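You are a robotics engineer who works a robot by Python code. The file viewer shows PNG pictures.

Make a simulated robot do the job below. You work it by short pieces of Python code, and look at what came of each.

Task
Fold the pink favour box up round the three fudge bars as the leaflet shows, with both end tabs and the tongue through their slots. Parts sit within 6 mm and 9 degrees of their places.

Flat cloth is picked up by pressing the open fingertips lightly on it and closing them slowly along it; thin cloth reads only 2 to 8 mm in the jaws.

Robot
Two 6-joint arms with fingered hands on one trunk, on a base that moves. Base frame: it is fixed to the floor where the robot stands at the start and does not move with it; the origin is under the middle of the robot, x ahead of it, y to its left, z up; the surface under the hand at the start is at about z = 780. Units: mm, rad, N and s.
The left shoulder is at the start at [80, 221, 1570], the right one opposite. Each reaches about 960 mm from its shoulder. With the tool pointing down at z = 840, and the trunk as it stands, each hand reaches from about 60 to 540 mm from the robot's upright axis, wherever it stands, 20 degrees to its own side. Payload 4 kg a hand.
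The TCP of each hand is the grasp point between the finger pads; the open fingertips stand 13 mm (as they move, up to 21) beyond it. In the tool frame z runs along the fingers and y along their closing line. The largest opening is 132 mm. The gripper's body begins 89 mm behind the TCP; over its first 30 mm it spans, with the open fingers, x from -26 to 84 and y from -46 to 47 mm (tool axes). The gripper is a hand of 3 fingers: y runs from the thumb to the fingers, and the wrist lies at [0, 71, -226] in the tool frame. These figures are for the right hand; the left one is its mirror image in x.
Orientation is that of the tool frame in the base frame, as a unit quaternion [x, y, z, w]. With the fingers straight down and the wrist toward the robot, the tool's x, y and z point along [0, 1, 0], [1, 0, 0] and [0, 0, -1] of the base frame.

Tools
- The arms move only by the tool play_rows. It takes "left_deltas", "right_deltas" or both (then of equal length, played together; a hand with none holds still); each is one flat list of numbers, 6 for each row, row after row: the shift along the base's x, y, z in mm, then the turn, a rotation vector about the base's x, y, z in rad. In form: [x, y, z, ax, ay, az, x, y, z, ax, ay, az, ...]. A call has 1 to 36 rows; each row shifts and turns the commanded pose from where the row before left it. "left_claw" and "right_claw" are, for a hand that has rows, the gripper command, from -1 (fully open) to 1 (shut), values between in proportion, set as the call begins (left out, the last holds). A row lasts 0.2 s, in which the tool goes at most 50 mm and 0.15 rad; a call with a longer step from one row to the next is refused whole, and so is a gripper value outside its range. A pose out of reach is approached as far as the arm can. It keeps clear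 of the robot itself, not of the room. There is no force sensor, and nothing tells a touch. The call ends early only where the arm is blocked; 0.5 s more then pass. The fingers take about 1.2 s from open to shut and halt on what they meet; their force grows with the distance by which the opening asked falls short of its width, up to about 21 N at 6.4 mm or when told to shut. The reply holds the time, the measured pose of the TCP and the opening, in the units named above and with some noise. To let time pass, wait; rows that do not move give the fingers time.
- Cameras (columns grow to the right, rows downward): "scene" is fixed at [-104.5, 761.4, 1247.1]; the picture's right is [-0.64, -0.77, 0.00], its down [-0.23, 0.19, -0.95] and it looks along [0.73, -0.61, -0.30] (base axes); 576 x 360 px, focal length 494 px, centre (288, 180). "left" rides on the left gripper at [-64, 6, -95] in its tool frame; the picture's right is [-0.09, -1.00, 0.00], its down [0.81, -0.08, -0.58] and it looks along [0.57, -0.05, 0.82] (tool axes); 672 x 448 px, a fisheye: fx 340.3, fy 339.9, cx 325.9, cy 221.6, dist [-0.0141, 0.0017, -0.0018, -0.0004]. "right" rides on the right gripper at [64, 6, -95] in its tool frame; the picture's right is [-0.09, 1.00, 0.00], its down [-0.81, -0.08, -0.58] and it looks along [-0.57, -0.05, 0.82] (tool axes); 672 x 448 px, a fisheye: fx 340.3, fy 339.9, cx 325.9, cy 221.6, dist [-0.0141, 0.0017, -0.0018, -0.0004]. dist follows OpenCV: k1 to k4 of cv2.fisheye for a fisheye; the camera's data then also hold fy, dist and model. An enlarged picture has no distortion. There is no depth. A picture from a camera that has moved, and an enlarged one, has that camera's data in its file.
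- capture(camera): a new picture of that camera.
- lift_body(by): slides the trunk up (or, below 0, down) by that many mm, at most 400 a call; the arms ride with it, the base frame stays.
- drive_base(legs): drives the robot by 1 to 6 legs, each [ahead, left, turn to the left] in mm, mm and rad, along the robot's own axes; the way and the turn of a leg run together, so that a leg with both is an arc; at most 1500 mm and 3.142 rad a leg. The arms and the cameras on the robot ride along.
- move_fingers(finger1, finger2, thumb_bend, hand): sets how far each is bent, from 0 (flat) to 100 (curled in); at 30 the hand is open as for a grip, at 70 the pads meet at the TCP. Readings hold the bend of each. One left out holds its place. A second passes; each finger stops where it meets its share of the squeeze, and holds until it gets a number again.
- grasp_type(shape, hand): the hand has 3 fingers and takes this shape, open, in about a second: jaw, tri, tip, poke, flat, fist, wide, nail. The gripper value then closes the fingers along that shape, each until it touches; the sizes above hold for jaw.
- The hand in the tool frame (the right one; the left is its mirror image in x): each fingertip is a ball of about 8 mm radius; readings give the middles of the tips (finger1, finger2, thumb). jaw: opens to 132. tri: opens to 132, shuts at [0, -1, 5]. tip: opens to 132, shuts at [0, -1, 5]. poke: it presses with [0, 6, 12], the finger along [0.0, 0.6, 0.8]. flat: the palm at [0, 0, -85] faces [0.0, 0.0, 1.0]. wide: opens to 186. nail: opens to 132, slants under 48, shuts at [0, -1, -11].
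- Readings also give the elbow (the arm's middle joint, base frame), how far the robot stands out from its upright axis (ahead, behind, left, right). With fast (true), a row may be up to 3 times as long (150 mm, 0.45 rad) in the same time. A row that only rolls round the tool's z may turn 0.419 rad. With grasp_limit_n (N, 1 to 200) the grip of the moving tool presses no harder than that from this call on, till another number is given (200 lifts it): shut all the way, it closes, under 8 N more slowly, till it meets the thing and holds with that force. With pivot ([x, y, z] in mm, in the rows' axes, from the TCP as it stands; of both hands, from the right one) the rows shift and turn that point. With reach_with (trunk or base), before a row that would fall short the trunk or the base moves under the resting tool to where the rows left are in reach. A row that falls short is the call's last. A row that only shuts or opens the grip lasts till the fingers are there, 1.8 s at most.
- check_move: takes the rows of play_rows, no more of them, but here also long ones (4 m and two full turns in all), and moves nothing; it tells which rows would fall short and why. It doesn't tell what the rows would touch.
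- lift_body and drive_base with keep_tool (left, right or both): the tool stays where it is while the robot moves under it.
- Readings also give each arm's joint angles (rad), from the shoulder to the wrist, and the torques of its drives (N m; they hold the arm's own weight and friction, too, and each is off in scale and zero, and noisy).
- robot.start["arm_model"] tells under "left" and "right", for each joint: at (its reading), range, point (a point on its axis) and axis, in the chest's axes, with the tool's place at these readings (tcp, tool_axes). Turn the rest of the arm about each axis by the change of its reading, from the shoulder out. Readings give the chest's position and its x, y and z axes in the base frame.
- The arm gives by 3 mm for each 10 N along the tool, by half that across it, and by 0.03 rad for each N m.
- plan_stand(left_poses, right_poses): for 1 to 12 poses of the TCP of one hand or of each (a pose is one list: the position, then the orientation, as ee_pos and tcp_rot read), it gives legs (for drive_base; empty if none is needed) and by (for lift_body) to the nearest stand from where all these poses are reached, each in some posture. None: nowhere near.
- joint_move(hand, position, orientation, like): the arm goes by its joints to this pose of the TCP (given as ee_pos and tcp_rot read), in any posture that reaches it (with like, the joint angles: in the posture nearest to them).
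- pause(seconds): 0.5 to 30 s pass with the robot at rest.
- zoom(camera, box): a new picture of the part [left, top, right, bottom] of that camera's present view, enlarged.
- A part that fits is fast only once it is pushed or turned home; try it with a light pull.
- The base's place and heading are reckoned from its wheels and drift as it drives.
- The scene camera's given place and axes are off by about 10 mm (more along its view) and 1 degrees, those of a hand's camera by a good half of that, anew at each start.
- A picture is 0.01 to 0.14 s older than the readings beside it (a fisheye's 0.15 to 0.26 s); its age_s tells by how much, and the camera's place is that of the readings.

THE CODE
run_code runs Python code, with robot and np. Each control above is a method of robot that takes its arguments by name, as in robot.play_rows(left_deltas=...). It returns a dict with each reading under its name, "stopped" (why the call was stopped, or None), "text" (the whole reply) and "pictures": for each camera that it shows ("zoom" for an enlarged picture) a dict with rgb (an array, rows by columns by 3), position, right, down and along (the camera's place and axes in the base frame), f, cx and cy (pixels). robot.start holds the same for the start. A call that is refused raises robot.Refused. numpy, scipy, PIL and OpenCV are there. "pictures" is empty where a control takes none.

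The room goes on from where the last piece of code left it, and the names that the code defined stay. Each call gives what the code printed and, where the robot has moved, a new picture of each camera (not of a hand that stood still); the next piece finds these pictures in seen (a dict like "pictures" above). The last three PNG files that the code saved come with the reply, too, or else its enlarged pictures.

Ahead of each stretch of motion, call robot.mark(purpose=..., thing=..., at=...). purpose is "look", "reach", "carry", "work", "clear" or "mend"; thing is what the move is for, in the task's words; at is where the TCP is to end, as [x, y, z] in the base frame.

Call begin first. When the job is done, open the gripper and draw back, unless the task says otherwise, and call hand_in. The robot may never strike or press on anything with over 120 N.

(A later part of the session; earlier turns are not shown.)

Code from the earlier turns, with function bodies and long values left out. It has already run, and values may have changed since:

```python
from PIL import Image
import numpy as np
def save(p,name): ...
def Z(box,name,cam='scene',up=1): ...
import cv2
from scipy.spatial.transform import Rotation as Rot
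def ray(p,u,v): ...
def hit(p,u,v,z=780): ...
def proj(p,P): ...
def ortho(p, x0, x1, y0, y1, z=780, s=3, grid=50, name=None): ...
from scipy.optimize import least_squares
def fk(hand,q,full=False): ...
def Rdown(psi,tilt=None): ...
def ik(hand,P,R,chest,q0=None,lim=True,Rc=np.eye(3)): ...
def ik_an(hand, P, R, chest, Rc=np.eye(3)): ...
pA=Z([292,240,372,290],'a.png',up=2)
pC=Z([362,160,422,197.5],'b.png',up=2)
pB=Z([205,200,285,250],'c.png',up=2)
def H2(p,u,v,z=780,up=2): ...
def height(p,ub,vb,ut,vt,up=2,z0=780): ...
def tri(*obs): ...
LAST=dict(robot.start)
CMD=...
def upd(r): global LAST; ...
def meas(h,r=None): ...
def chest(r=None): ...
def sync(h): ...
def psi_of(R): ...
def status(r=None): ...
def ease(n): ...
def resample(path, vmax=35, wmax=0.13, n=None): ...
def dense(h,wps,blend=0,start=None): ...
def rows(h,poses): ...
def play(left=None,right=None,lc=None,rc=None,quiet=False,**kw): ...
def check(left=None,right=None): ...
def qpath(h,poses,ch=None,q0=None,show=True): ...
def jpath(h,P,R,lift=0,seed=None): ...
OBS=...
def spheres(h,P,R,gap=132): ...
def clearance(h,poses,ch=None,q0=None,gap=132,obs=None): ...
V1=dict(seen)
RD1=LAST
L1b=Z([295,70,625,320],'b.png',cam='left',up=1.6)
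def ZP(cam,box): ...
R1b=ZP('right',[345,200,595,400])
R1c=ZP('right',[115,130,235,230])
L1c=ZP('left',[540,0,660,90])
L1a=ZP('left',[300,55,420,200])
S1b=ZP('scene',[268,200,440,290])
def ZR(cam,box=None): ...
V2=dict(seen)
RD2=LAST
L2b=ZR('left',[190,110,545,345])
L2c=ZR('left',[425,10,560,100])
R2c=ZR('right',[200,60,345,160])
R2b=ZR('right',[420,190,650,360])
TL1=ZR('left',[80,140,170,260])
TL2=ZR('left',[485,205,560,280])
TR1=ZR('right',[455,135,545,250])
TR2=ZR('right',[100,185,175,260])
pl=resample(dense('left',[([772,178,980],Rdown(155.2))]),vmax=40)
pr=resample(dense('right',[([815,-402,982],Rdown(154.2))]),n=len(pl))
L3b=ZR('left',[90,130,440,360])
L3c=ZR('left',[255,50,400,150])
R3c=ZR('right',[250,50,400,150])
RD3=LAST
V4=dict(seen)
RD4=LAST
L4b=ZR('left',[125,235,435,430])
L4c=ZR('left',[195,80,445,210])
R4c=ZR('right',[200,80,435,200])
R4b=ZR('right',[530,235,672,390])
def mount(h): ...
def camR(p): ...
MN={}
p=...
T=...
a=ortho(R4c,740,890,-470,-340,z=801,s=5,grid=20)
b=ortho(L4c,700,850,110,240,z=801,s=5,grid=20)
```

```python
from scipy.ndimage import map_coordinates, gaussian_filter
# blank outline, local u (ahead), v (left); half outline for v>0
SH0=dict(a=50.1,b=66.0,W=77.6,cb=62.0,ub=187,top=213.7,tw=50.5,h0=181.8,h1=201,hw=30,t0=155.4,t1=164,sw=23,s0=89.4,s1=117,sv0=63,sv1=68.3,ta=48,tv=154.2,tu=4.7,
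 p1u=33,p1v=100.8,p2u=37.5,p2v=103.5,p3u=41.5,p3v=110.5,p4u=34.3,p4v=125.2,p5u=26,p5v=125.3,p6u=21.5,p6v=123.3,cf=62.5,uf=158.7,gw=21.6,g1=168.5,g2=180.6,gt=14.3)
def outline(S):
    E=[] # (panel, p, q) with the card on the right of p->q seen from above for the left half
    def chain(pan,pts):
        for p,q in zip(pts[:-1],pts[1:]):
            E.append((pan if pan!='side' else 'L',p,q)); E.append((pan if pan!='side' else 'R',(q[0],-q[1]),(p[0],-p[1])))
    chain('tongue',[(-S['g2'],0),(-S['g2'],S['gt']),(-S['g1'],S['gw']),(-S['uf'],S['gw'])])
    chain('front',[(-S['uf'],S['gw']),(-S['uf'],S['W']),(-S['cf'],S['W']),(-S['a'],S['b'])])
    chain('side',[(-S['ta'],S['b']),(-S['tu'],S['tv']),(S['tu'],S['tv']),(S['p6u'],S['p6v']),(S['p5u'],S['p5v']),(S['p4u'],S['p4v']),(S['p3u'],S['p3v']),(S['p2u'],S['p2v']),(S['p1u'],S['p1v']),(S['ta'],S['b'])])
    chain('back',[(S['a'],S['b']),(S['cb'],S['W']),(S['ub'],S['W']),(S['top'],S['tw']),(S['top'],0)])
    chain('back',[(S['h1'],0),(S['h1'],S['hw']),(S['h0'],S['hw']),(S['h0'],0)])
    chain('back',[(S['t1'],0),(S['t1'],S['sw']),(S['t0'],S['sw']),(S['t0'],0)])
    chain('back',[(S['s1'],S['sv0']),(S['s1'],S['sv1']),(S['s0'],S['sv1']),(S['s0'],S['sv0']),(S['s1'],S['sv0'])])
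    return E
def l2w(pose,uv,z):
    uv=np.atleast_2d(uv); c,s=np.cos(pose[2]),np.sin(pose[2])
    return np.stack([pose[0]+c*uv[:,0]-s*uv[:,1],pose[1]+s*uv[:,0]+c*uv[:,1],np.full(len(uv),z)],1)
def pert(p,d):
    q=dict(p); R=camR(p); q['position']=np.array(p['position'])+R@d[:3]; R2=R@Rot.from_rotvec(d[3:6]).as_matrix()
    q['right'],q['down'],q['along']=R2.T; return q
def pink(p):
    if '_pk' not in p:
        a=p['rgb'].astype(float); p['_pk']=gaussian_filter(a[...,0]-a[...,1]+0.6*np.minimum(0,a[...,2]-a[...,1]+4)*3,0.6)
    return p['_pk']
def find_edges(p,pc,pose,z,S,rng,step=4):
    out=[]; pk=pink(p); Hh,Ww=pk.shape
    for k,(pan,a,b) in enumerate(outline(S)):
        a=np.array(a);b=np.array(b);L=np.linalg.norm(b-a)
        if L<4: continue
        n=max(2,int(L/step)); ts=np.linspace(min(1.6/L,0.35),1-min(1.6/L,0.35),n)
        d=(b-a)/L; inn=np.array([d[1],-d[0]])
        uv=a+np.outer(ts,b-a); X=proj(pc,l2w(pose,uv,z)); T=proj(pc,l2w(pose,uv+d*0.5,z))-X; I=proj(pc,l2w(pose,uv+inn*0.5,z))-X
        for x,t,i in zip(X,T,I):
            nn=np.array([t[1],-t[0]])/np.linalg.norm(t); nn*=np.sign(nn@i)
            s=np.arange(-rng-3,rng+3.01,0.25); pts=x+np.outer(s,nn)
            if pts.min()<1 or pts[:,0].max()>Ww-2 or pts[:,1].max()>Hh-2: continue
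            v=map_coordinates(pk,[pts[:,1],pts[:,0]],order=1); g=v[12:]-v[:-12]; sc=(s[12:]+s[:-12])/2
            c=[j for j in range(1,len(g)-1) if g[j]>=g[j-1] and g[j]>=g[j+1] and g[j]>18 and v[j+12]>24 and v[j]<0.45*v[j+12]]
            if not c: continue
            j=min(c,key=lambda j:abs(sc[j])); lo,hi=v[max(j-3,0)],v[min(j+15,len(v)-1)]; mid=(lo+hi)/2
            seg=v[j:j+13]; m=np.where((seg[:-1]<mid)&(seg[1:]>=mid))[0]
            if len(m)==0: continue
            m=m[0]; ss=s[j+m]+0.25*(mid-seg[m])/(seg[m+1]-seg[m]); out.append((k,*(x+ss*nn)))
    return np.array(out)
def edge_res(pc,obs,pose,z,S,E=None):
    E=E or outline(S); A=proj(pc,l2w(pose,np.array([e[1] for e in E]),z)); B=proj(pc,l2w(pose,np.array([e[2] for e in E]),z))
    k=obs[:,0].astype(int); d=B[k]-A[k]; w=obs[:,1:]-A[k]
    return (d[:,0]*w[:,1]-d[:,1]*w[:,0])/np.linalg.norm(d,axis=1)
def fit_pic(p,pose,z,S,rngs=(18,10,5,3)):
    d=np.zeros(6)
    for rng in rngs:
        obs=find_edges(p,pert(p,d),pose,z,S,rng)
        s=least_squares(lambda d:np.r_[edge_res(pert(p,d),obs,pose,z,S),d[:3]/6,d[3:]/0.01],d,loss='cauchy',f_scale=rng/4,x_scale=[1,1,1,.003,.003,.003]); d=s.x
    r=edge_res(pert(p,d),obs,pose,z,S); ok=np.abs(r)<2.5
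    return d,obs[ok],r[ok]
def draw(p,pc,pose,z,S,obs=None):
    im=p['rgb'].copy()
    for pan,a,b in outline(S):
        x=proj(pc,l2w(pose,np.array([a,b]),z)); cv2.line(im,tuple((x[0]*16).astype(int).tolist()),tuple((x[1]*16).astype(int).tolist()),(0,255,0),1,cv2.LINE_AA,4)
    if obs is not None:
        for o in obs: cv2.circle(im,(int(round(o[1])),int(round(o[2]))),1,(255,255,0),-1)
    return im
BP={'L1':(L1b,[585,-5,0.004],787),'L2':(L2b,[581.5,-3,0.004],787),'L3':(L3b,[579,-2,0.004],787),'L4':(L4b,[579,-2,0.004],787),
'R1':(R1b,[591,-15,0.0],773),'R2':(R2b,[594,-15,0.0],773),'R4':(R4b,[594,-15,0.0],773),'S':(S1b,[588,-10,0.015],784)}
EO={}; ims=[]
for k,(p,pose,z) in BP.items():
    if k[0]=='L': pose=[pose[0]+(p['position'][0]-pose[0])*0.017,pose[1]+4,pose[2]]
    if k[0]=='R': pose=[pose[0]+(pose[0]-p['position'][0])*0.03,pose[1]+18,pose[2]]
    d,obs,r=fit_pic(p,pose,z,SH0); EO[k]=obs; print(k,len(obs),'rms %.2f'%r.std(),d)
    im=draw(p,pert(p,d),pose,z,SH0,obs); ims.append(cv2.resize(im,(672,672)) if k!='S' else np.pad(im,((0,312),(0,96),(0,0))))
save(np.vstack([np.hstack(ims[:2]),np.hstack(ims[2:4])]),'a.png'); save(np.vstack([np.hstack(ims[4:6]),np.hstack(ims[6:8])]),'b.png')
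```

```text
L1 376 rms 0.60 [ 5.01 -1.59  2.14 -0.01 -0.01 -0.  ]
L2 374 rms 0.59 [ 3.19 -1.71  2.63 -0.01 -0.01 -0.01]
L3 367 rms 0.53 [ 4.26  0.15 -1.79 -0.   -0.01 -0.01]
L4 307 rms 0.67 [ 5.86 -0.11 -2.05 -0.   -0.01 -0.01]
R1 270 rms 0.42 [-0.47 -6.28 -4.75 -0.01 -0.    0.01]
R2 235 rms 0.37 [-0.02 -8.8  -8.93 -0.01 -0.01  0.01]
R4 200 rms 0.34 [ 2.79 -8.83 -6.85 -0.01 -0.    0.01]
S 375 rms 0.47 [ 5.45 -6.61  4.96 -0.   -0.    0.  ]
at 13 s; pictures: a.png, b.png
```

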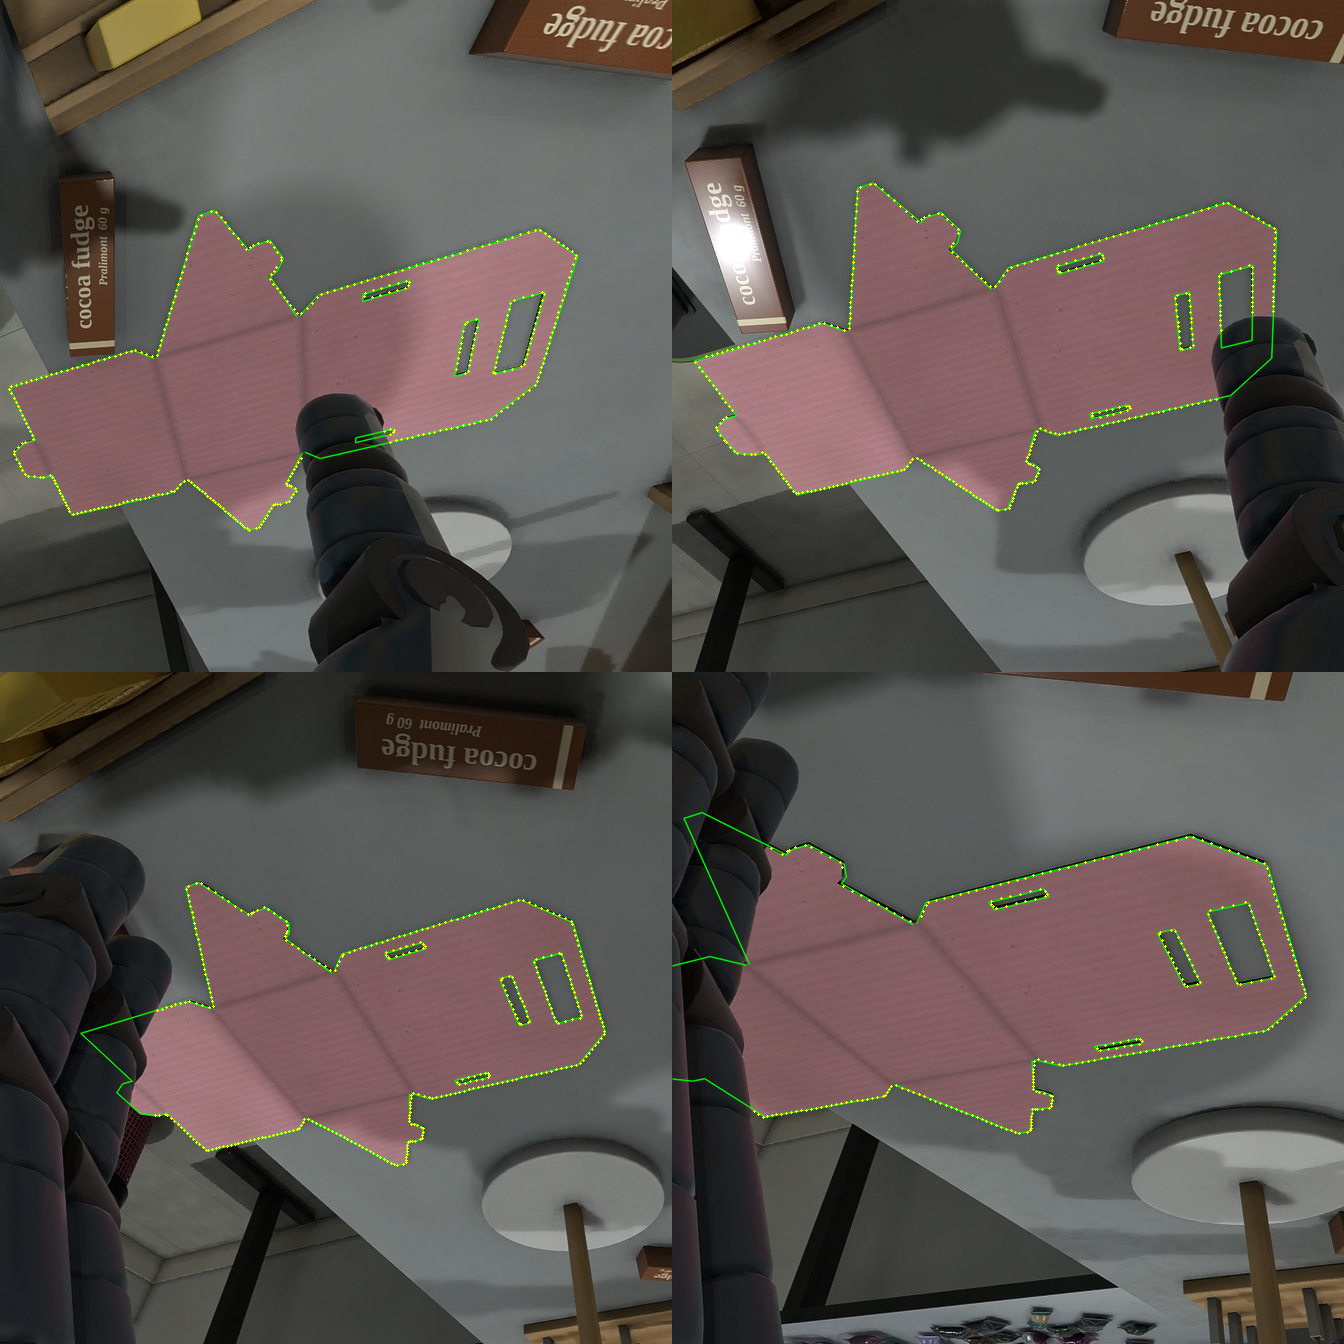

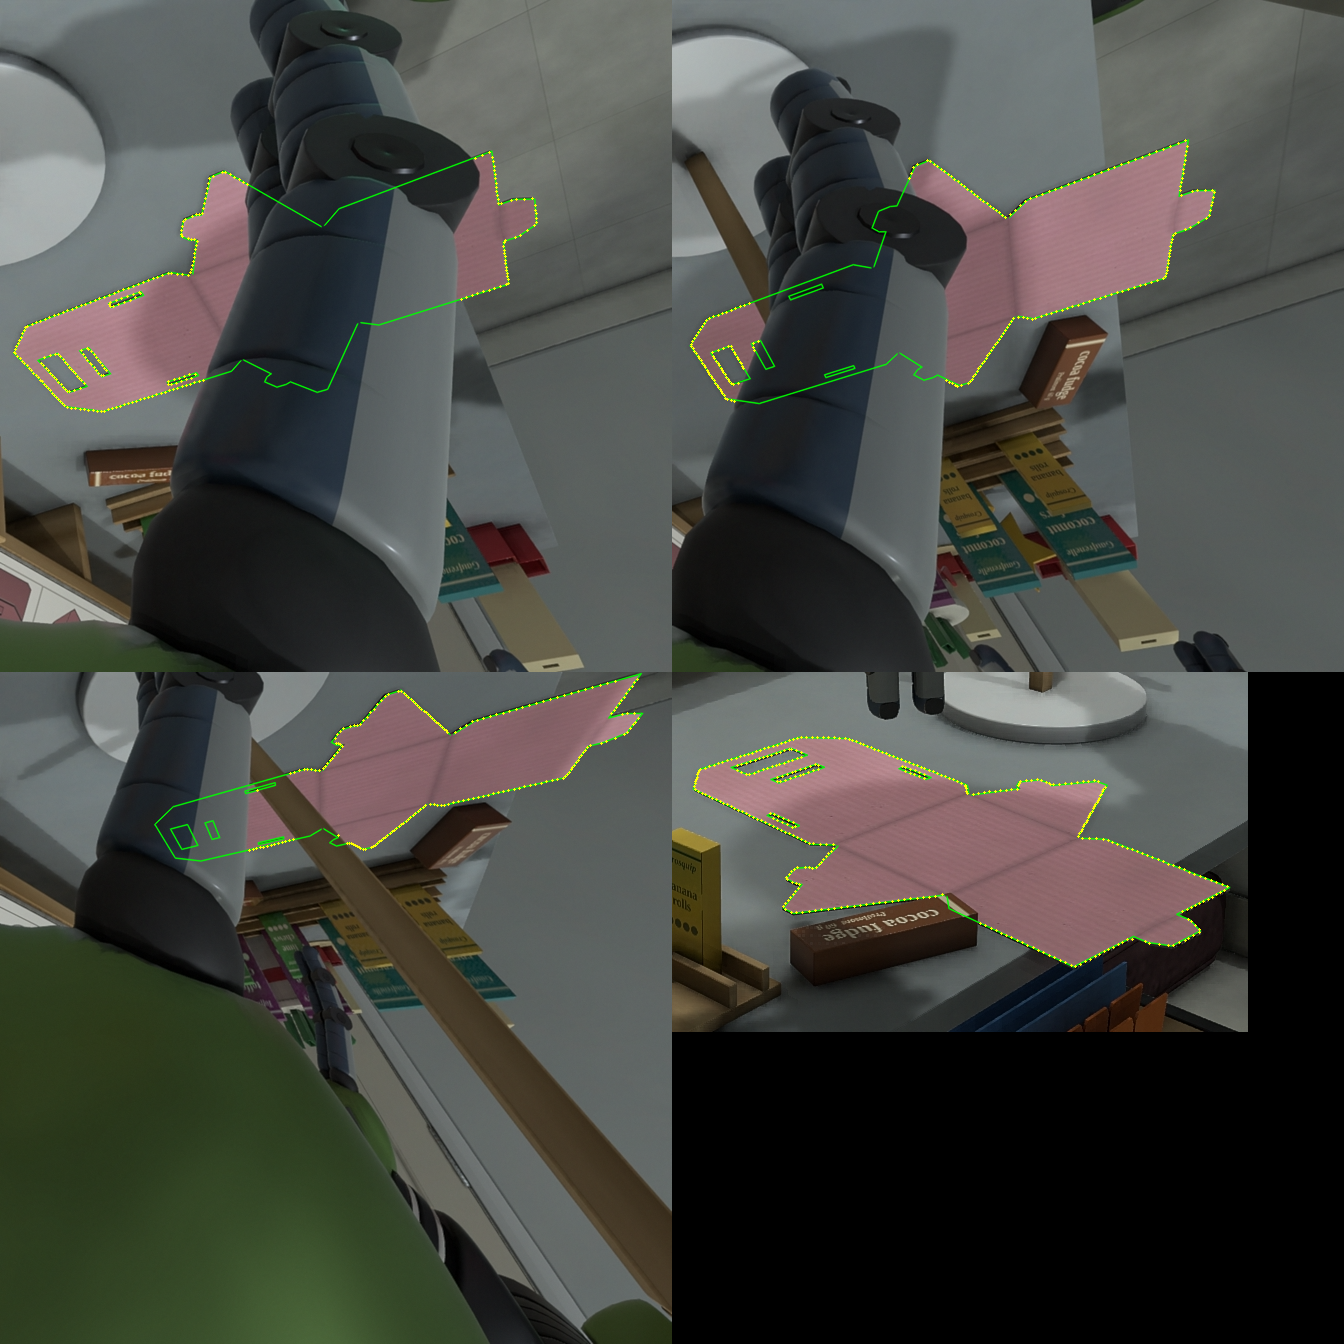

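```python
def opx(p,x1,y1,s,z,pts): return [proj(p,[x1-r/s,y1-c/s,z])[0] for c,r in pts]
# bar corners: (along sign, left sign, top?)
FL,FR,NR,NL=(1,1,1),(1,-1,1),(-1,-1,1),(-1,1,1); bFL,bFR,bNR,bNL=[(a,b,0) for a,b,_ in (FL,FR,NR,NL)]
u2=lambda u,v:((u+.5)/2-.5,(v+.5)/2-.5)
BO=[('C','R1',R1c,[FR,NR,NL,bNR,bNL,bFR],[(81,341),(567,297),(602,416),(592,257),(625,371),(133,298)]),
('C','R2',R2c,[FR,FL,NL,NR,bFR,bNR],[(66,326),(109,471),(619,423),(606,274),(100,298),(604,251)]),
('C','R3',R3c,[FR,FL,NL,NR,bNR,bFR],[(33,267),(64,420),(588,371),(590,212),(571,195),(53,246)]),
('C','R4',R4c,[FR,FL,NL,NR,bNR,bFR],[(60,313),(100,447),(604,403),(614,262),(589,233),(89,280)]),
('B','L1',L1c,[FL,FR,NR,NL],opx(L1c,860,260,3,801,[(285,61),(369,99),(223,411),(140,372)])),
('B','L2',L2c,[FL,FR,NR,NL],opx(L2c,870,260,4,801,[(371,145),(482,197),(290,608),(179,555)])),
('B','L4',L4c,[FL,FR,NR,NL],opx(L4c,850,240,5,801,[(357,127),(499,193),(256,698),(118,633)])),
('B','L3',L3c,[NL,NR,FR,FL],[(3,203),(7,379),(590,438),(623,268)]),
('B','S',pB,[FL,FR],[u2(362,300),u2(539,282)]),
('C','S',pC,[NL,NR,FR,bNL,bNR],[u2(589,407),u2(764,390),u2(470,199),u2(585,534),u2(755,519)]),
('A','S',pA,[NL,NR,FR,FL,bNR,bFR,bNL],[u2(163,409),u2(267,504),u2(969,335),u2(853,246),u2(266,651),u2(965,475),u2(164,553)]),
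('A','L1',L1a,[NL,FL,FR,NR],opx(L1a,600,230,3,801,[(108,199),(429,281),(407,369),(84,288)]))]
TIP=np.array([[12.3,73.7,4.85],[-12.3,73.7,4.85],[0,-74.9,4.1]])
TO=[('left',TL1,0,[(235,125),(270,106),(330,115),(380,138),(425,180),(447,218),(445,262)]),('left',TL1,1,[(420,398),(485,422),(522,470),(524,520)]),
('left',TL2,2,[(100,320),(113,245),(148,205),(208,172),(273,160),(363,162),(428,205)]),
('right',TR1,0,[(155,228),(158,178),(190,133),(240,100),(295,88),(345,100)]),('right',TR1,1,[(102,488),(102,438),(130,398),(180,376)]),
('right',TR2,2,[(228,203),(273,173),(348,171),(418,190),(478,231),(508,288),(513,348)])]
MT={'left':np.array([-63.8,5.8,-93.9]),'right':np.array([63.7,5.9,-94.0])}
def in_tool(p,h):
    q=dict(p); q['position']=MT[h]; q['right'],q['down'],q['along']=MN[h][1].T; return q
SK=list(SH0); VIEWS=['L1','L2','L3','L4','R1','R2','R3','R4']
def unpack(x):
    o={}; i=0
    def t(n):
        nonlocal i; i+=n; return x[i-n:i]
    for c in 'LRS': o[c]=t(6)
    o['f']=t(3); o['z']=t(1)[0]; o['pose']=t(3); o['bar']=t(3)
    for b in 'ABC': o[b]=t(3)
    o['base']=t(3); o['r']=t(2); o['sc']=t(1)[0]; o['mt']=t(6)
    for v in VIEWS: o[v]=t(6)
    o['S_']=t(len(SK)); return o
x0=np.r_[np.zeros(21),780,585,-3,0.004,108,29,21,505,140,np.radians(-104),772,178,np.radians(-25),818,-403,np.radians(-26),0,0,0,8.5,8.5,1,np.zeros(6+48+len(SK))]
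def camof(o,v,p):
    c=v[0]; q=pert(p,o[c]+(o[v] if c!='S' else 0)); k=1+o['f']['LRS'.index(c)]; q['f']=p['f']*k
    if v[-1]=='1':
        Rz=Rot.from_euler('z',o['base'][2]).as_matrix(); q['position']=Rz@q['position']+np.r_[o['base'][:2],0]
        for a in ('right','down','along'): q[a]=Rz@q[a]
    return q
def barpts(pose,dim,z,cs): return np.array([l2w(pose,[c[0]*dim[0]/2,c[1]*dim[1]/2],z+c[2]*dim[2])[0] for c in cs])
def resid(x,show=False):
    o=unpack(x); S={k:SH0[k]*o['sc']+d for k,d in zip(SK,o['S_'])}; E=outline(S); R=[]
    for k,(p,_,_) in BP.items():
        r=edge_res(camof(o,k,p),EO[k],o['pose'],o['z']+1.8,S,E); R.append(r/1.2)
        if show: print(k,'%.2f'%np.sqrt((r**2).mean()),end='; ')
    for b,v,p,cs,uv in BO:
        r=(proj(camof(o,v,p),barpts(o[b],o['bar'],o['z'],cs))-np.array(uv)).ravel(); R.append(r/1.5)
        if show: print(b,v,'%.2f'%np.sqrt((r**2).mean()),end='; ')
    for h,p,i,uv in TO:
        c=h[0].upper(); q=pert(in_tool(p,h),o[c]); q['f']=p['f']*(1+o['f']['LRS'.index(c)]); X=TIP[i]*([-1,1,1] if h=='left' else 1)+o['mt'][(0 if h=='left' else 3):][:3]
        r=[]
        for u,v in uv:
            oo,d=ray(q,u,v); w=X-oo; r.append(np.linalg.norm(w-(w@d)*d)-o['r'][i//2])
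        R.append(np.array(r)/0.7)
        if show: print(h,i,np.array(r))
    R+=[o['L']/([5]*3+[.01]*3),o['R']/([5]*3+[.01]*3),o['S']/([10,10,15]+[.02]*3),o['f']/0.004,[(o['z']-780)/5],o['base']/[3,3,.004],(o['r']-8.5)/0.7,o['S_']/0.7,o['mt']/0.6]
    for v in VIEWS: R.append(o[v]/([0.9]*3+[.0015]*3))
    return np.concatenate(R)
sol=least_squares(resid,x0,x_scale='jac',loss='soft_l1',f_scale=2,max_nfev=25); resid(sol.x,True); O=unpack(sol.x)
sd=unpack(np.sqrt(np.diag(np.linalg.inv(sol.jac.T@sol.jac))))
np.set_printoptions(precision=3)
for k in O: print(k,O[k],'+-',sd[k] if k not in VIEWS+['S_'] else '')
SH={k:SH0[k]*O['sc']+d for k,d in zip(SK,O['S_'])}; print({k:round(v,1) for k,v in SH.items()})
np.set_printoptions(precision=2)
```

```text
L1 0.14; L2 0.15; L3 0.14; L4 0.16; R1 0.20; R2 0.15; R4 0.23; S 0.21; C R1 0.82; C R2 1.06; C R3 0.89; C R4 0.65; B L1 0.59; B L2 0.52; B L4 0.71; B L3 1.15; B S 0.95; C S 0.96; A S 0.56; A L1 1.04; left 0 [-0.51 -0.02 -0.48 -0.67 -0.52 -0.01  0.15]
left 1 [ 1.05  0.62  0.06 -0.44]
left 2 [-0.11  0.06 -0.07 -0.18 -0.2   0.51  0.31]
right 0 [ 0.06 -0.11 -0.51 -0.51 -0.24 -0.12]
right 1 [-0.41  0.41  0.86  0.91]
right 2 [ 0.01  0.4  -0.1  -0.25 -0.09 -0.05  0.29]
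L [ 2.024 -5.061  5.617 -0.001 -0.011 -0.012] +- [0.715 0.71  0.825 0.001 0.001 0.001]
R [ 7.032  1.933 -9.853 -0.001  0.004 -0.004] +- [0.719 0.716 0.91  0.001 0.001 0.002]
S [-0.375  0.548  0.903 -0.005 -0.004  0.006] +- [2.23  1.1   3.917 0.001 0.002 0.001]
f [ 0.002 -0.002  0.   ] +- [0.002 0.003 0.003]
z 779.646263602329 +- 0.9143959807486306
pose [581.909   5.653   0.009] +- [0.753 0.76  0.002]
bar [107.683  29.472  21.312] +- [0.236 0.112 0.15 ]
A [504.439 149.817  -1.817] +- [0.912 0.904 0.003]
B [768.569 181.735  -0.433] +- [0.787 0.804 0.002]
C [ 811.623 -400.075   -0.449] +- [0.808 0.846 0.002]
base [ 0.905  0.787 -0.   ] +- [0.873 1.067 0.001]
r [7.633 8.99 ] +- [0.33  0.327]
sc 0.9902407404415264 +- 0.0021711893554334167
mt [-0.162  0.011 -0.2    0.151 -0.072  0.197] +- [0.591 0.566 0.545 0.591 0.571 0.546]
L1 [-0.427 -0.134 -0.107  0.001 -0.001  0.001] +- 
L2 [ 0.588 -0.626  1.258 -0.001 -0.001 -0.001] +- 
L3 [-0.133  0.052 -0.283 -0.    -0.     0.001] +- 
L4 [ 0.062  0.505 -1.31  -0.     0.001 -0.001] +- 
R1 [-0.498 -0.45   0.707  0.    -0.001 -0.001] +- 
R2 [-0.318  0.877 -0.163 -0.     0.     0.001] +- 
R3 [ 0.757 -0.818  0.021  0.001  0.001  0.   ] +- 
R4 [ 0.087 -0.059 -0.602 -0.    -0.    -0.   ] +- 
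S_ [ 0.358 -0.078 -0.53   0.788  0.139 -1.128  0.993 -0.594 -0.81   0.097  0.007 -0.576 -0.366  0.384 -0.131  0.118  0.043  0.795 -0.374  0.132 -1.191 -0.055
 -0.91   0.74  -0.677 -0.011 -0.573 -0.203 -0.232  0.034 -0.977  0.039  0.11   1.864  0.188  0.716  2.116  0.272] +- 
{'a': np.float64(50.0), 'b': np.float64(65.3), 'W': np.float64(76.3), 'cb': np.float64(62.2), 'ub': np.float64(185.3), 'top': np.float64(210.5), 'tw': np.float64(51.0), 'h0': np.float64(179.4), 'h1': np.float64(198.2), 'hw': np.float64(29.8), 't0': np.float64(153.9), 't1': np.float64(161.8), 'sw': np.float64(22.4), 's0': np.float64(88.9), 's1': np.float64(115.7), 'sv0': np.float64(62.5), 'sv1': np.float64(67.7), 'ta': np.float64(48.3), 'tv': np.float64(152.3), 'tu': np.float64(4.8), 'p1u': np.float64(31.5), 'p1v': np.float64(99.8), 'p2u': np.float64(36.2), 'p2v': np.float64(103.2), 'p3u': np.float64(40.4), 'p3v': np.float64(109.4), 'p4u': np.float64(33.4), 'p4v': np.float64(123.8), 'p5u': np.float64(25.5), 'p5v': np.float64(124.1), 'p6u': np.float64(20.3), 'p6v': np.float64(122.1), 'cf': np.float64(62.0), 'uf': np.float64(159.0), 'gw': np.float64(21.6), 'g1': np.float64(167.6), 'g2': np.float64(181.0), 'gt': np.float64(14.4)}
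at 13 s; pictures: none, as the robot has not moved
```

```python
def dlt(X,x):
    X=np.array(X,float);x=np.array(x,float);A=[]
    for P,(u,v) in zip(X/100,x/500):
        Ph=np.r_[P,1]; A+=[np.r_[Ph,0,0,0,0,-u*Ph],np.r_[0,0,0,0,Ph,-v*Ph]]
    M=np.linalg.svd(np.array(A))[2][-1].reshape(3,4)
    f=lambda P:(lambda y:500*y[:,:2]/y[:,2:])(np.c_[np.atleast_2d(P)/100,np.ones(len(np.atleast_2d(P)))]@M.T)
    print('dlt rms',np.sqrt(((f(X)-x)**2).mean())); return f
X=[(-159,76.3,0),(-159,-76.3,0),(-62,-76.3,0),(-50,-65.3,0),(-50,65.3,0),(-62,76.3,0),(50,-65.3,0),(62.2,-76.3,0),(185.3,-76.3,0),(210.5,-51,0),(210.5,51,0),(185.3,76.3,0),(-4.8,65.3,87),(4.8,65.3,87),(-4.8,-65.3,87),(4.8,-65.3,87)]
x=[(220,585),(529,642),(637,532),(631,512),(374,461),(335,470),(737,403),(773,394),(899,263),(880,224),(689,181),(615,197),(363,243),(374,231),(619,298),(630,286)]
f4=dlt(X,x)
for nm,uv,z in [('low TLF',(402,401),21.3),('low BLF',(414,442),0),('low TRF',(613,441),21.3),('top TLF',(405,340),42.6),('top TLB',(440,307),42.6),('top BLF',(418,381),21.3),('top TRF',(616,380),42.6)]:
    print(nm,least_squares(lambda w:f4(np.array([w[0],w[1],z]))[0]-uv,[0,0]).x)
CAL={'left':O['L'].copy(),'right':O['R'].copy(),'scene':O['S'].copy()}; FK_={'left':O['f'][0],'right':O['f'][1],'scene':O['f'][2]}
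def cal(p,cam=None):
    cam=cam or p['cam']; q=pert(p,CAL[cam]); q['f']=p['f']*(1+FK_[cam]); q['cam']=cam
    if 'fy' in p: q['fy']=p['fy']*(1+FK_[cam])
    return q
ZT=779.6; BL=O['pose'].copy()
def claw(gap): return float(np.clip(1-2*gap/132,-1,1))
pl=resample(dense('left',[([768.6,181.7,835],Rdown(155.2)),[768.6,181.7,790]],blend=10),vmax=22)
pr=resample(dense('right',[([811.6,-400.1,835],Rdown(154.3)),[811.6,-400.1,790]],blend=10),n=len(pl))
OBS['rackL']=([490,232,780],[850,375,806]); OBS['small']=([540,236,780],[850,285,860])
clearance('left',pl,gap=124); clearance('right',pr,gap=124); check(pl,pr)
ortho(cal(L2b,'left'),480,820,120,300,z=800,s=3,name='a.png');ortho(cal(V2['left'],'left'),480,860,120,400,z=800,s=2.5,name='b.png');
```

```text
dlt rms 0.8657762681962882
low TLF [-29.41  54.74]
low BLF [-29.61  56.12]
low TRF [-26.74 -51.03]
top TLF [-12.17  55.66]
top TLB [17.7  55.23]
top BLF [-12.31  56.57]
top TRF [ -8.71 -49.96]
left qmin [-0.03  0.32  1.03  0.32 -0.96  2.54] qmax [-0.02  0.35  1.28  0.38 -0.77  2.64] maxerr 0.0 last [-0.02  0.35  1.03  0.38 -0.77  2.54  0.  ]
   clear {'shelf': 56, 'rackL': 0, 'small': 4, 'big': 50}
right qmin [ 0.27  0.53  0.59 -0.23 -0.81 -2.89] qmax [ 0.27  0.62  0.96 -0.16 -0.53 -2.81] maxerr 0.0 last [ 0.27  0.62  0.59 -0.23 -0.53 -2.81  0.  ]
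   clear {'pole': 54, 'disc': 24, 'sticks': 16, 'shelf': 44, 'leaflet': 32, 'shelfR': 31}
every row is in reach
left fingertips at the last pose, as now bent (base frame): [[707.0, 225.0, 785.0], [697.0, 203.0, 785.0], [837.0, 151.0, 785.0]]
right fingertips at the last pose, as now bent (base frame): [[741.0, -378.0, 784.0], [751.0, -356.0, 784.0], [880.0, -432.0, 785.0]]
at 13 s; pictures: scene, a.png, b.png
```

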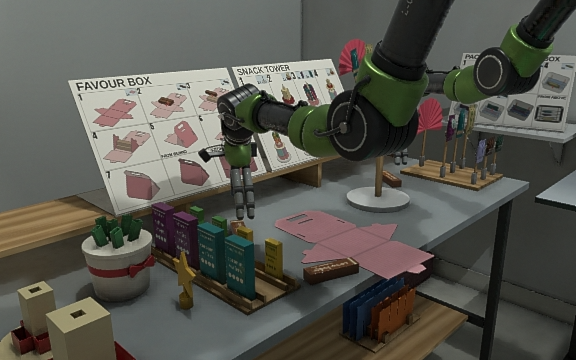

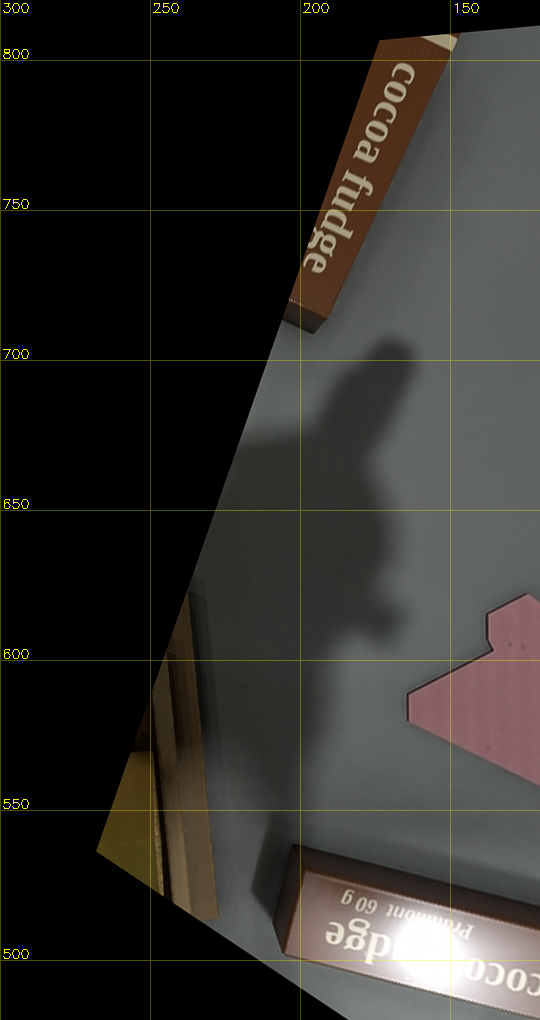

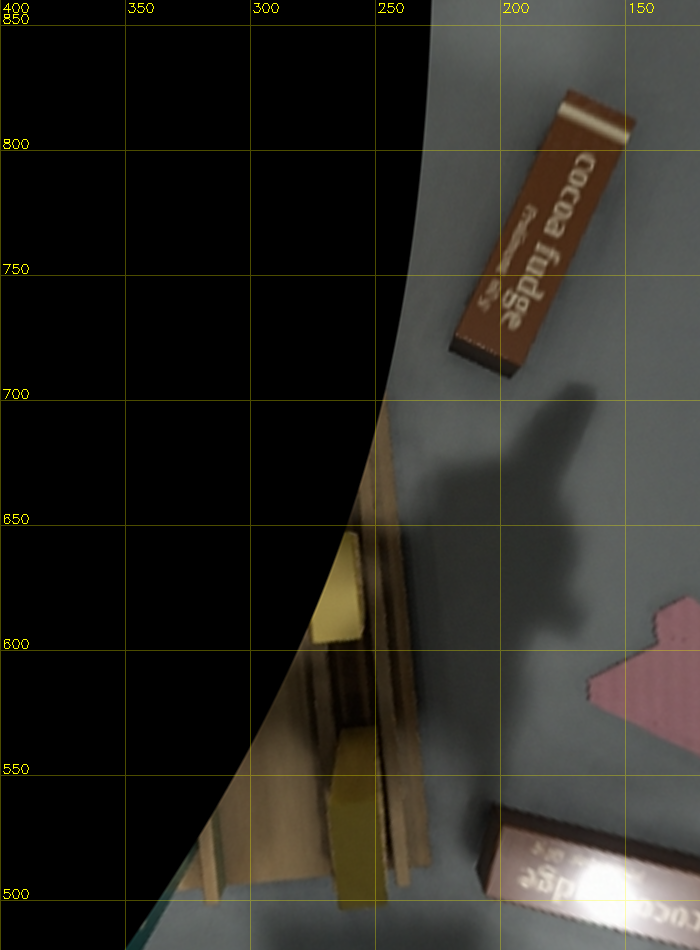

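```python
robot.mark(purpose='reach',thing='fudge bars',at=[811.6,-400.1,801])
pl=resample(dense('left',[([768.6,181.2,835],Rdown(155.2)),[768.6,181.2,801]],blend=10),vmax=20)
pr=resample(dense('right',[([811.3,-400.5,835],Rdown(154.3)),[811.3,-400.5,801]],blend=10),n=len(pl))
play(pl,pr)
r=play([tuple(CMD['left'])],[tuple(CMD['right'])],lc=1,rc=1,grasp_limit_n=10)
print(r['left_fingertips'],r['right_fingertips'],r['left_bend'],r['right_bend'])
```

```text
t 14.7 stopped None base [131.4, -1.1, 0.002] chest [136.1, 0.1, 1453.9]
left [768.1 181.4 800. ] err [-0.5  0.2 -1. ] roterr [-0.1  -0.06  0.05] psi 155.3 z [ 0. -0. -1.] gap 131.8 q [-0.021, 0.33, 0.0, 1.103, 0.368, -0.808, 2.557]
right [ 812.1 -399.5  800.7] err [ 0.8  1.  -0.3] roterr [-0.02  0.26 -0.13] psi 154.2 z [-0. -0. -1.] gap 131.8 q [0.274, 0.583, 0.0, 0.696, -0.204, -0.6, -2.836]
t 16.4 stopped None base [131.4, -1.1, 0.002] chest [135.9, 0.1, 1455.5]
left [768.4 181.8 799.5] err [-0.2  0.6 -1.5] roterr [-0.1  -0.06  0.05] psi 155.3 z [ 0. -0. -1.] gap 103.8 q [-0.019, 0.33, 0.0, 1.1, 0.368, -0.808, 2.555]
right [ 812.4 -399.5  800.7] err [ 1.1  1.  -0.3] roterr [-0.06  0.1  -0.13] psi 154.2 z [-0. -0. -1.] gap 106.1 q [0.274, 0.583, 0.0, 0.696, -0.204, -0.599, -2.834]
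[[-12.6, 60.3, 5.4], [12.2, 60.1, 6.1], [0.5, -59.8, 3.9]] [[12.1, 59.9, 5.8], [-12.2, 60.3, 4.4], [0.7, -60.4, 5.4]] [38.0, 38.0, 39.0] [38.0, 38.0, 38.0]
at 16 s; pictures: scene, right, left
```

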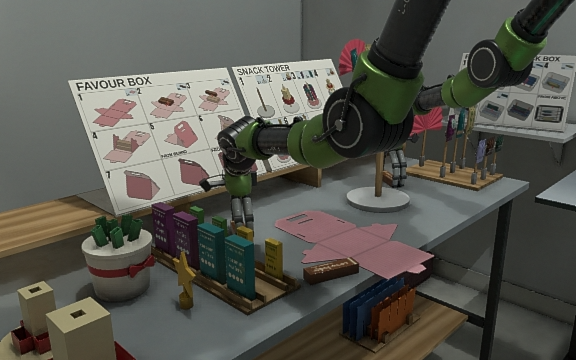

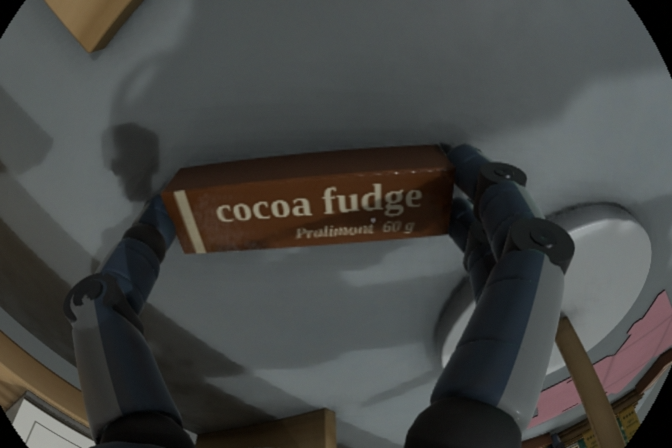

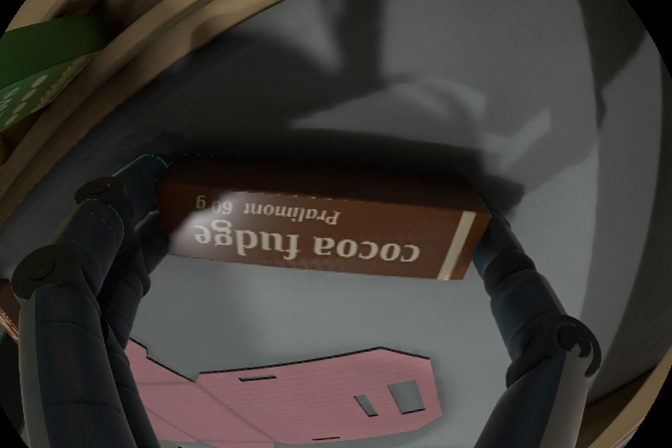

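```python
def B2W(u,v,z=0): return l2w(BL,[u,v],ZT+z)[0]
yaw=np.degrees(BL[2])
robot.mark(purpose='carry',thing='first fudge bar',at=list(B2W(15,0,45)))
pl=resample(dense('left',[[768,178,860],([690,90,860],Rdown(125)),(B2W(15,0,70),Rdown(90+yaw)),B2W(15,0,42)],blend=40),vmax=32,wmax=0.13)
pr=resample(dense('right',[[808,-400,860],([600,-400,860],Rdown(150)),([540,-300,860],Rdown(130))],blend=50),n=len(pl))
print(len(pl)); clearance('left',pl,gap=108); clearance('right',pr,gap=108); check(pl,pr)
```

```text
13
left qmin [-0.36  0.08  1.12  0.34 -1.38  1.86] qmax [-0.02  0.33  1.56  0.67 -0.83  2.6 ] maxerr 0.0 last [-0.36  0.09  1.48  0.67 -1.34  1.86  0.  ]
   clear {'shelf': 65, 'rackL': 5, 'small': 7, 'big': 54}
right qmin [ 0.09 -0.26  0.75 -0.51 -1.2  -2.97] qmax [ 0.38  0.57  1.95 -0.11 -0.64 -2.29] maxerr 0.0 last [ 0.09 -0.26  1.95 -0.51 -1.2  -2.29  0.  ]
   clear {'pole': 59, 'disc': 29, 'sticks': 17, 'shelf': 46, 'leaflet': 44, 'shelfR': 41}
every row is in reach
left fingertips at the last pose, as now bent (base frame): [[609.0, 67.0, 815.0], [585.0, 66.0, 815.0], [598.0, -53.0, 817.0]]
right fingertips at the last pose, as now bent (base frame): [[493.0, -261.0, 853.0], [512.0, -245.0, 854.0], [580.0, -345.0, 854.0]]
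at 16 s; pictures: scene
```

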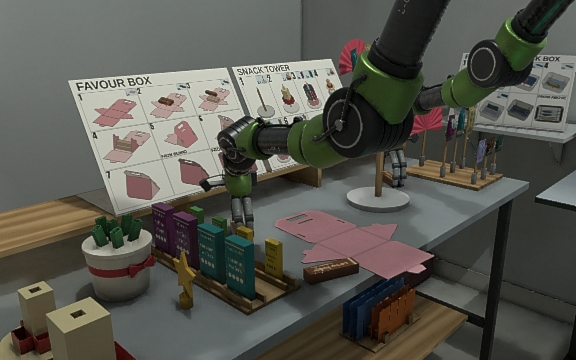

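```python
pr=resample(dense('right',[[808,-400,860],([600,-395,860],Rdown(138)),([545,-290,860],Rdown(115))],blend=50),n=14)
pl=resample(dense('left',[[768,178,860],([690,90,860],Rdown(125)),(B2W(15,0,70),Rdown(90+yaw)),B2W(15,0,42)],blend=40),n=14)
clearance('right',pr,gap=108)
r=play(pl,pr)
V5=dict(seen); RD5=LAST
L5=ZR('left',[140,100,520,330]); save(L5,'a.png'); R5=ZR('right',[140,110,480,290]); save(R5,'b.png')
```

```text
right qmin [ 0.02 -0.21  0.74 -0.63 -1.39 -2.88] qmax [ 0.33  0.57  1.9  -0.17 -0.63 -2.  ] maxerr 0.0 last [ 0.02 -0.21  1.9  -0.63 -1.39 -2.    0.  ]
   clear {'pole': 59, 'disc': 29, 'sticks': 17, 'shelf': 46, 'leaflet': 44, 'shelfR': 41}
t 19.8 stopped None base [131.4, -1.1, 0.002] chest [133.9, -0.1, 1455.8]
left [597.    6.9 821.1] err [ 0.09  1.11 -0.5 ] roterr [0.34 0.   0.04] psi 90.6 z [-0.    0.01 -1.  ] gap 12.6 q [-0.361, 0.079, 0.0, 1.492, 0.66, -1.337, 1.861]
right [ 545.  -288.9  859.7] err [ 0.   1.1 -0.3] roterr [-0.05  0.22 -0.04] psi 115.0 z [-0. -0. -1.] gap 105.9 q [0.017, -0.211, 0.0, 1.908, -0.628, -1.389, -2.004]
at 20 s; pictures: scene, right, left, a.png, b.png
```

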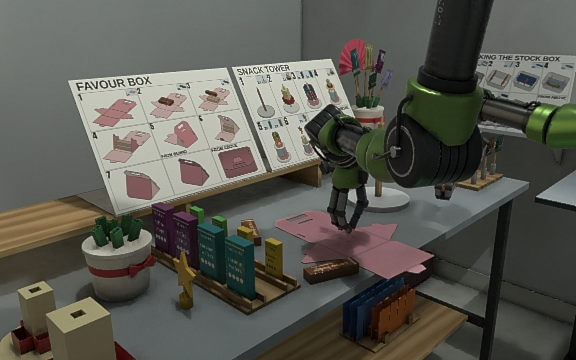

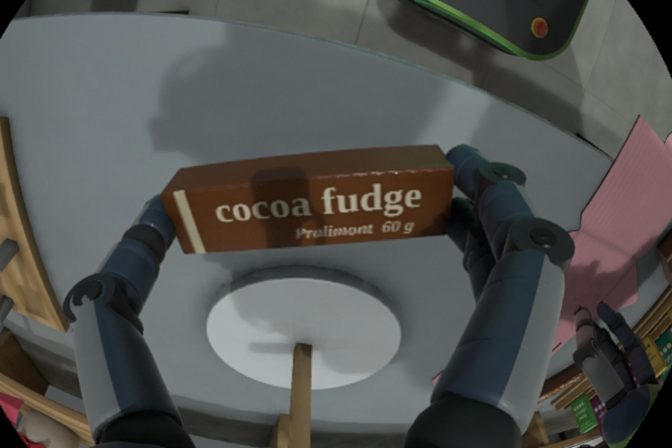

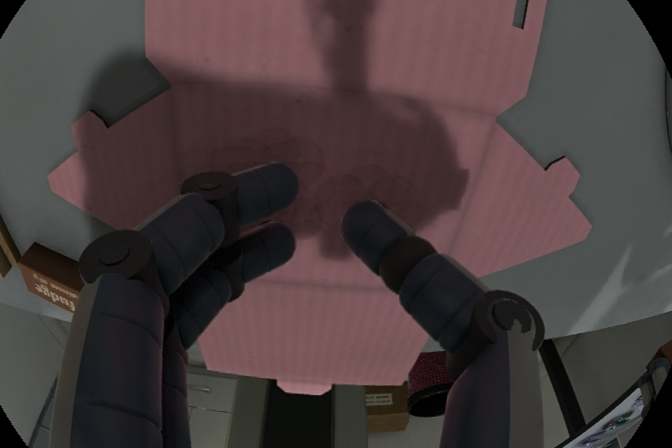

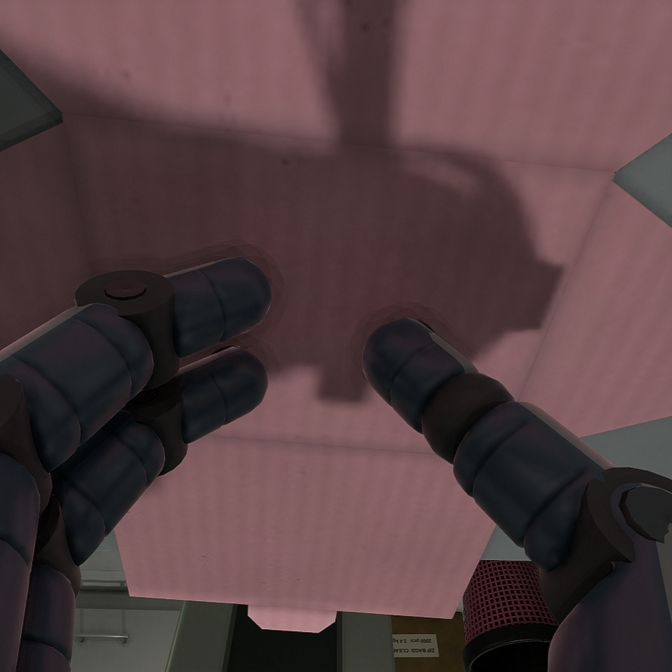

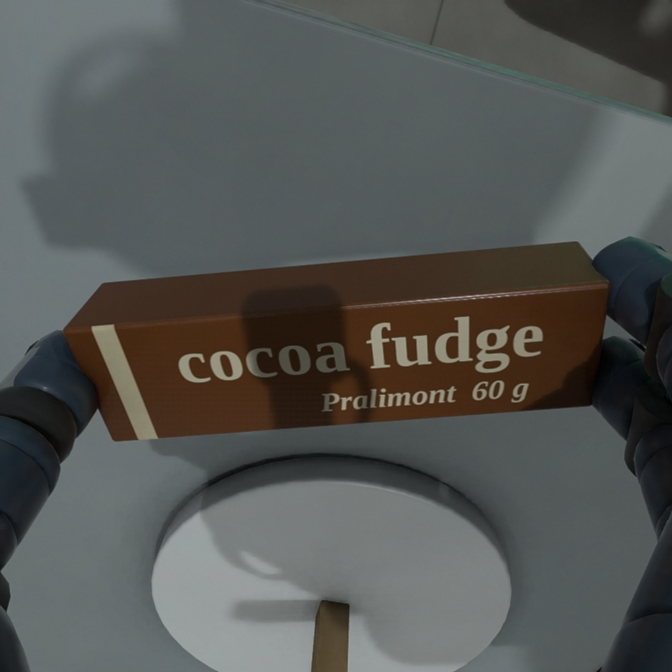

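```python
pB2=ZR('scene',[215,200,295,250]); Image.fromarray(pB2['rgb']).resize((1152,720),Image.LANCZOS).save('a.png')
print(LAST['left_fingertips'],LAST['left_bend'],LAST['right_fingertips'],LAST['right_bend'])
p=ZR('scene',[320,180,384,240]); Image.fromarray(p['rgb']).resize((1152,720),Image.LANCZOS).save('b.png')
p6=ZR('scene',[202,118,250,152]); Image.fromarray(p6['rgb']).resize((1152,720),Image.LANCZOS).save('c.png')
```

```text
[[-11.8, 16.5, 5.9], [12.7, 15.9, 6.4], [-0.3, -14.3, 4.0]] [65.0, 65.0, 67.0] [[12.1, 59.9, 5.8], [-12.2, 60.3, 4.4], [0.7, -60.4, 5.4]] [38.0, 38.0, 38.0]
at 20 s; pictures: a.png, b.png, c.png
```

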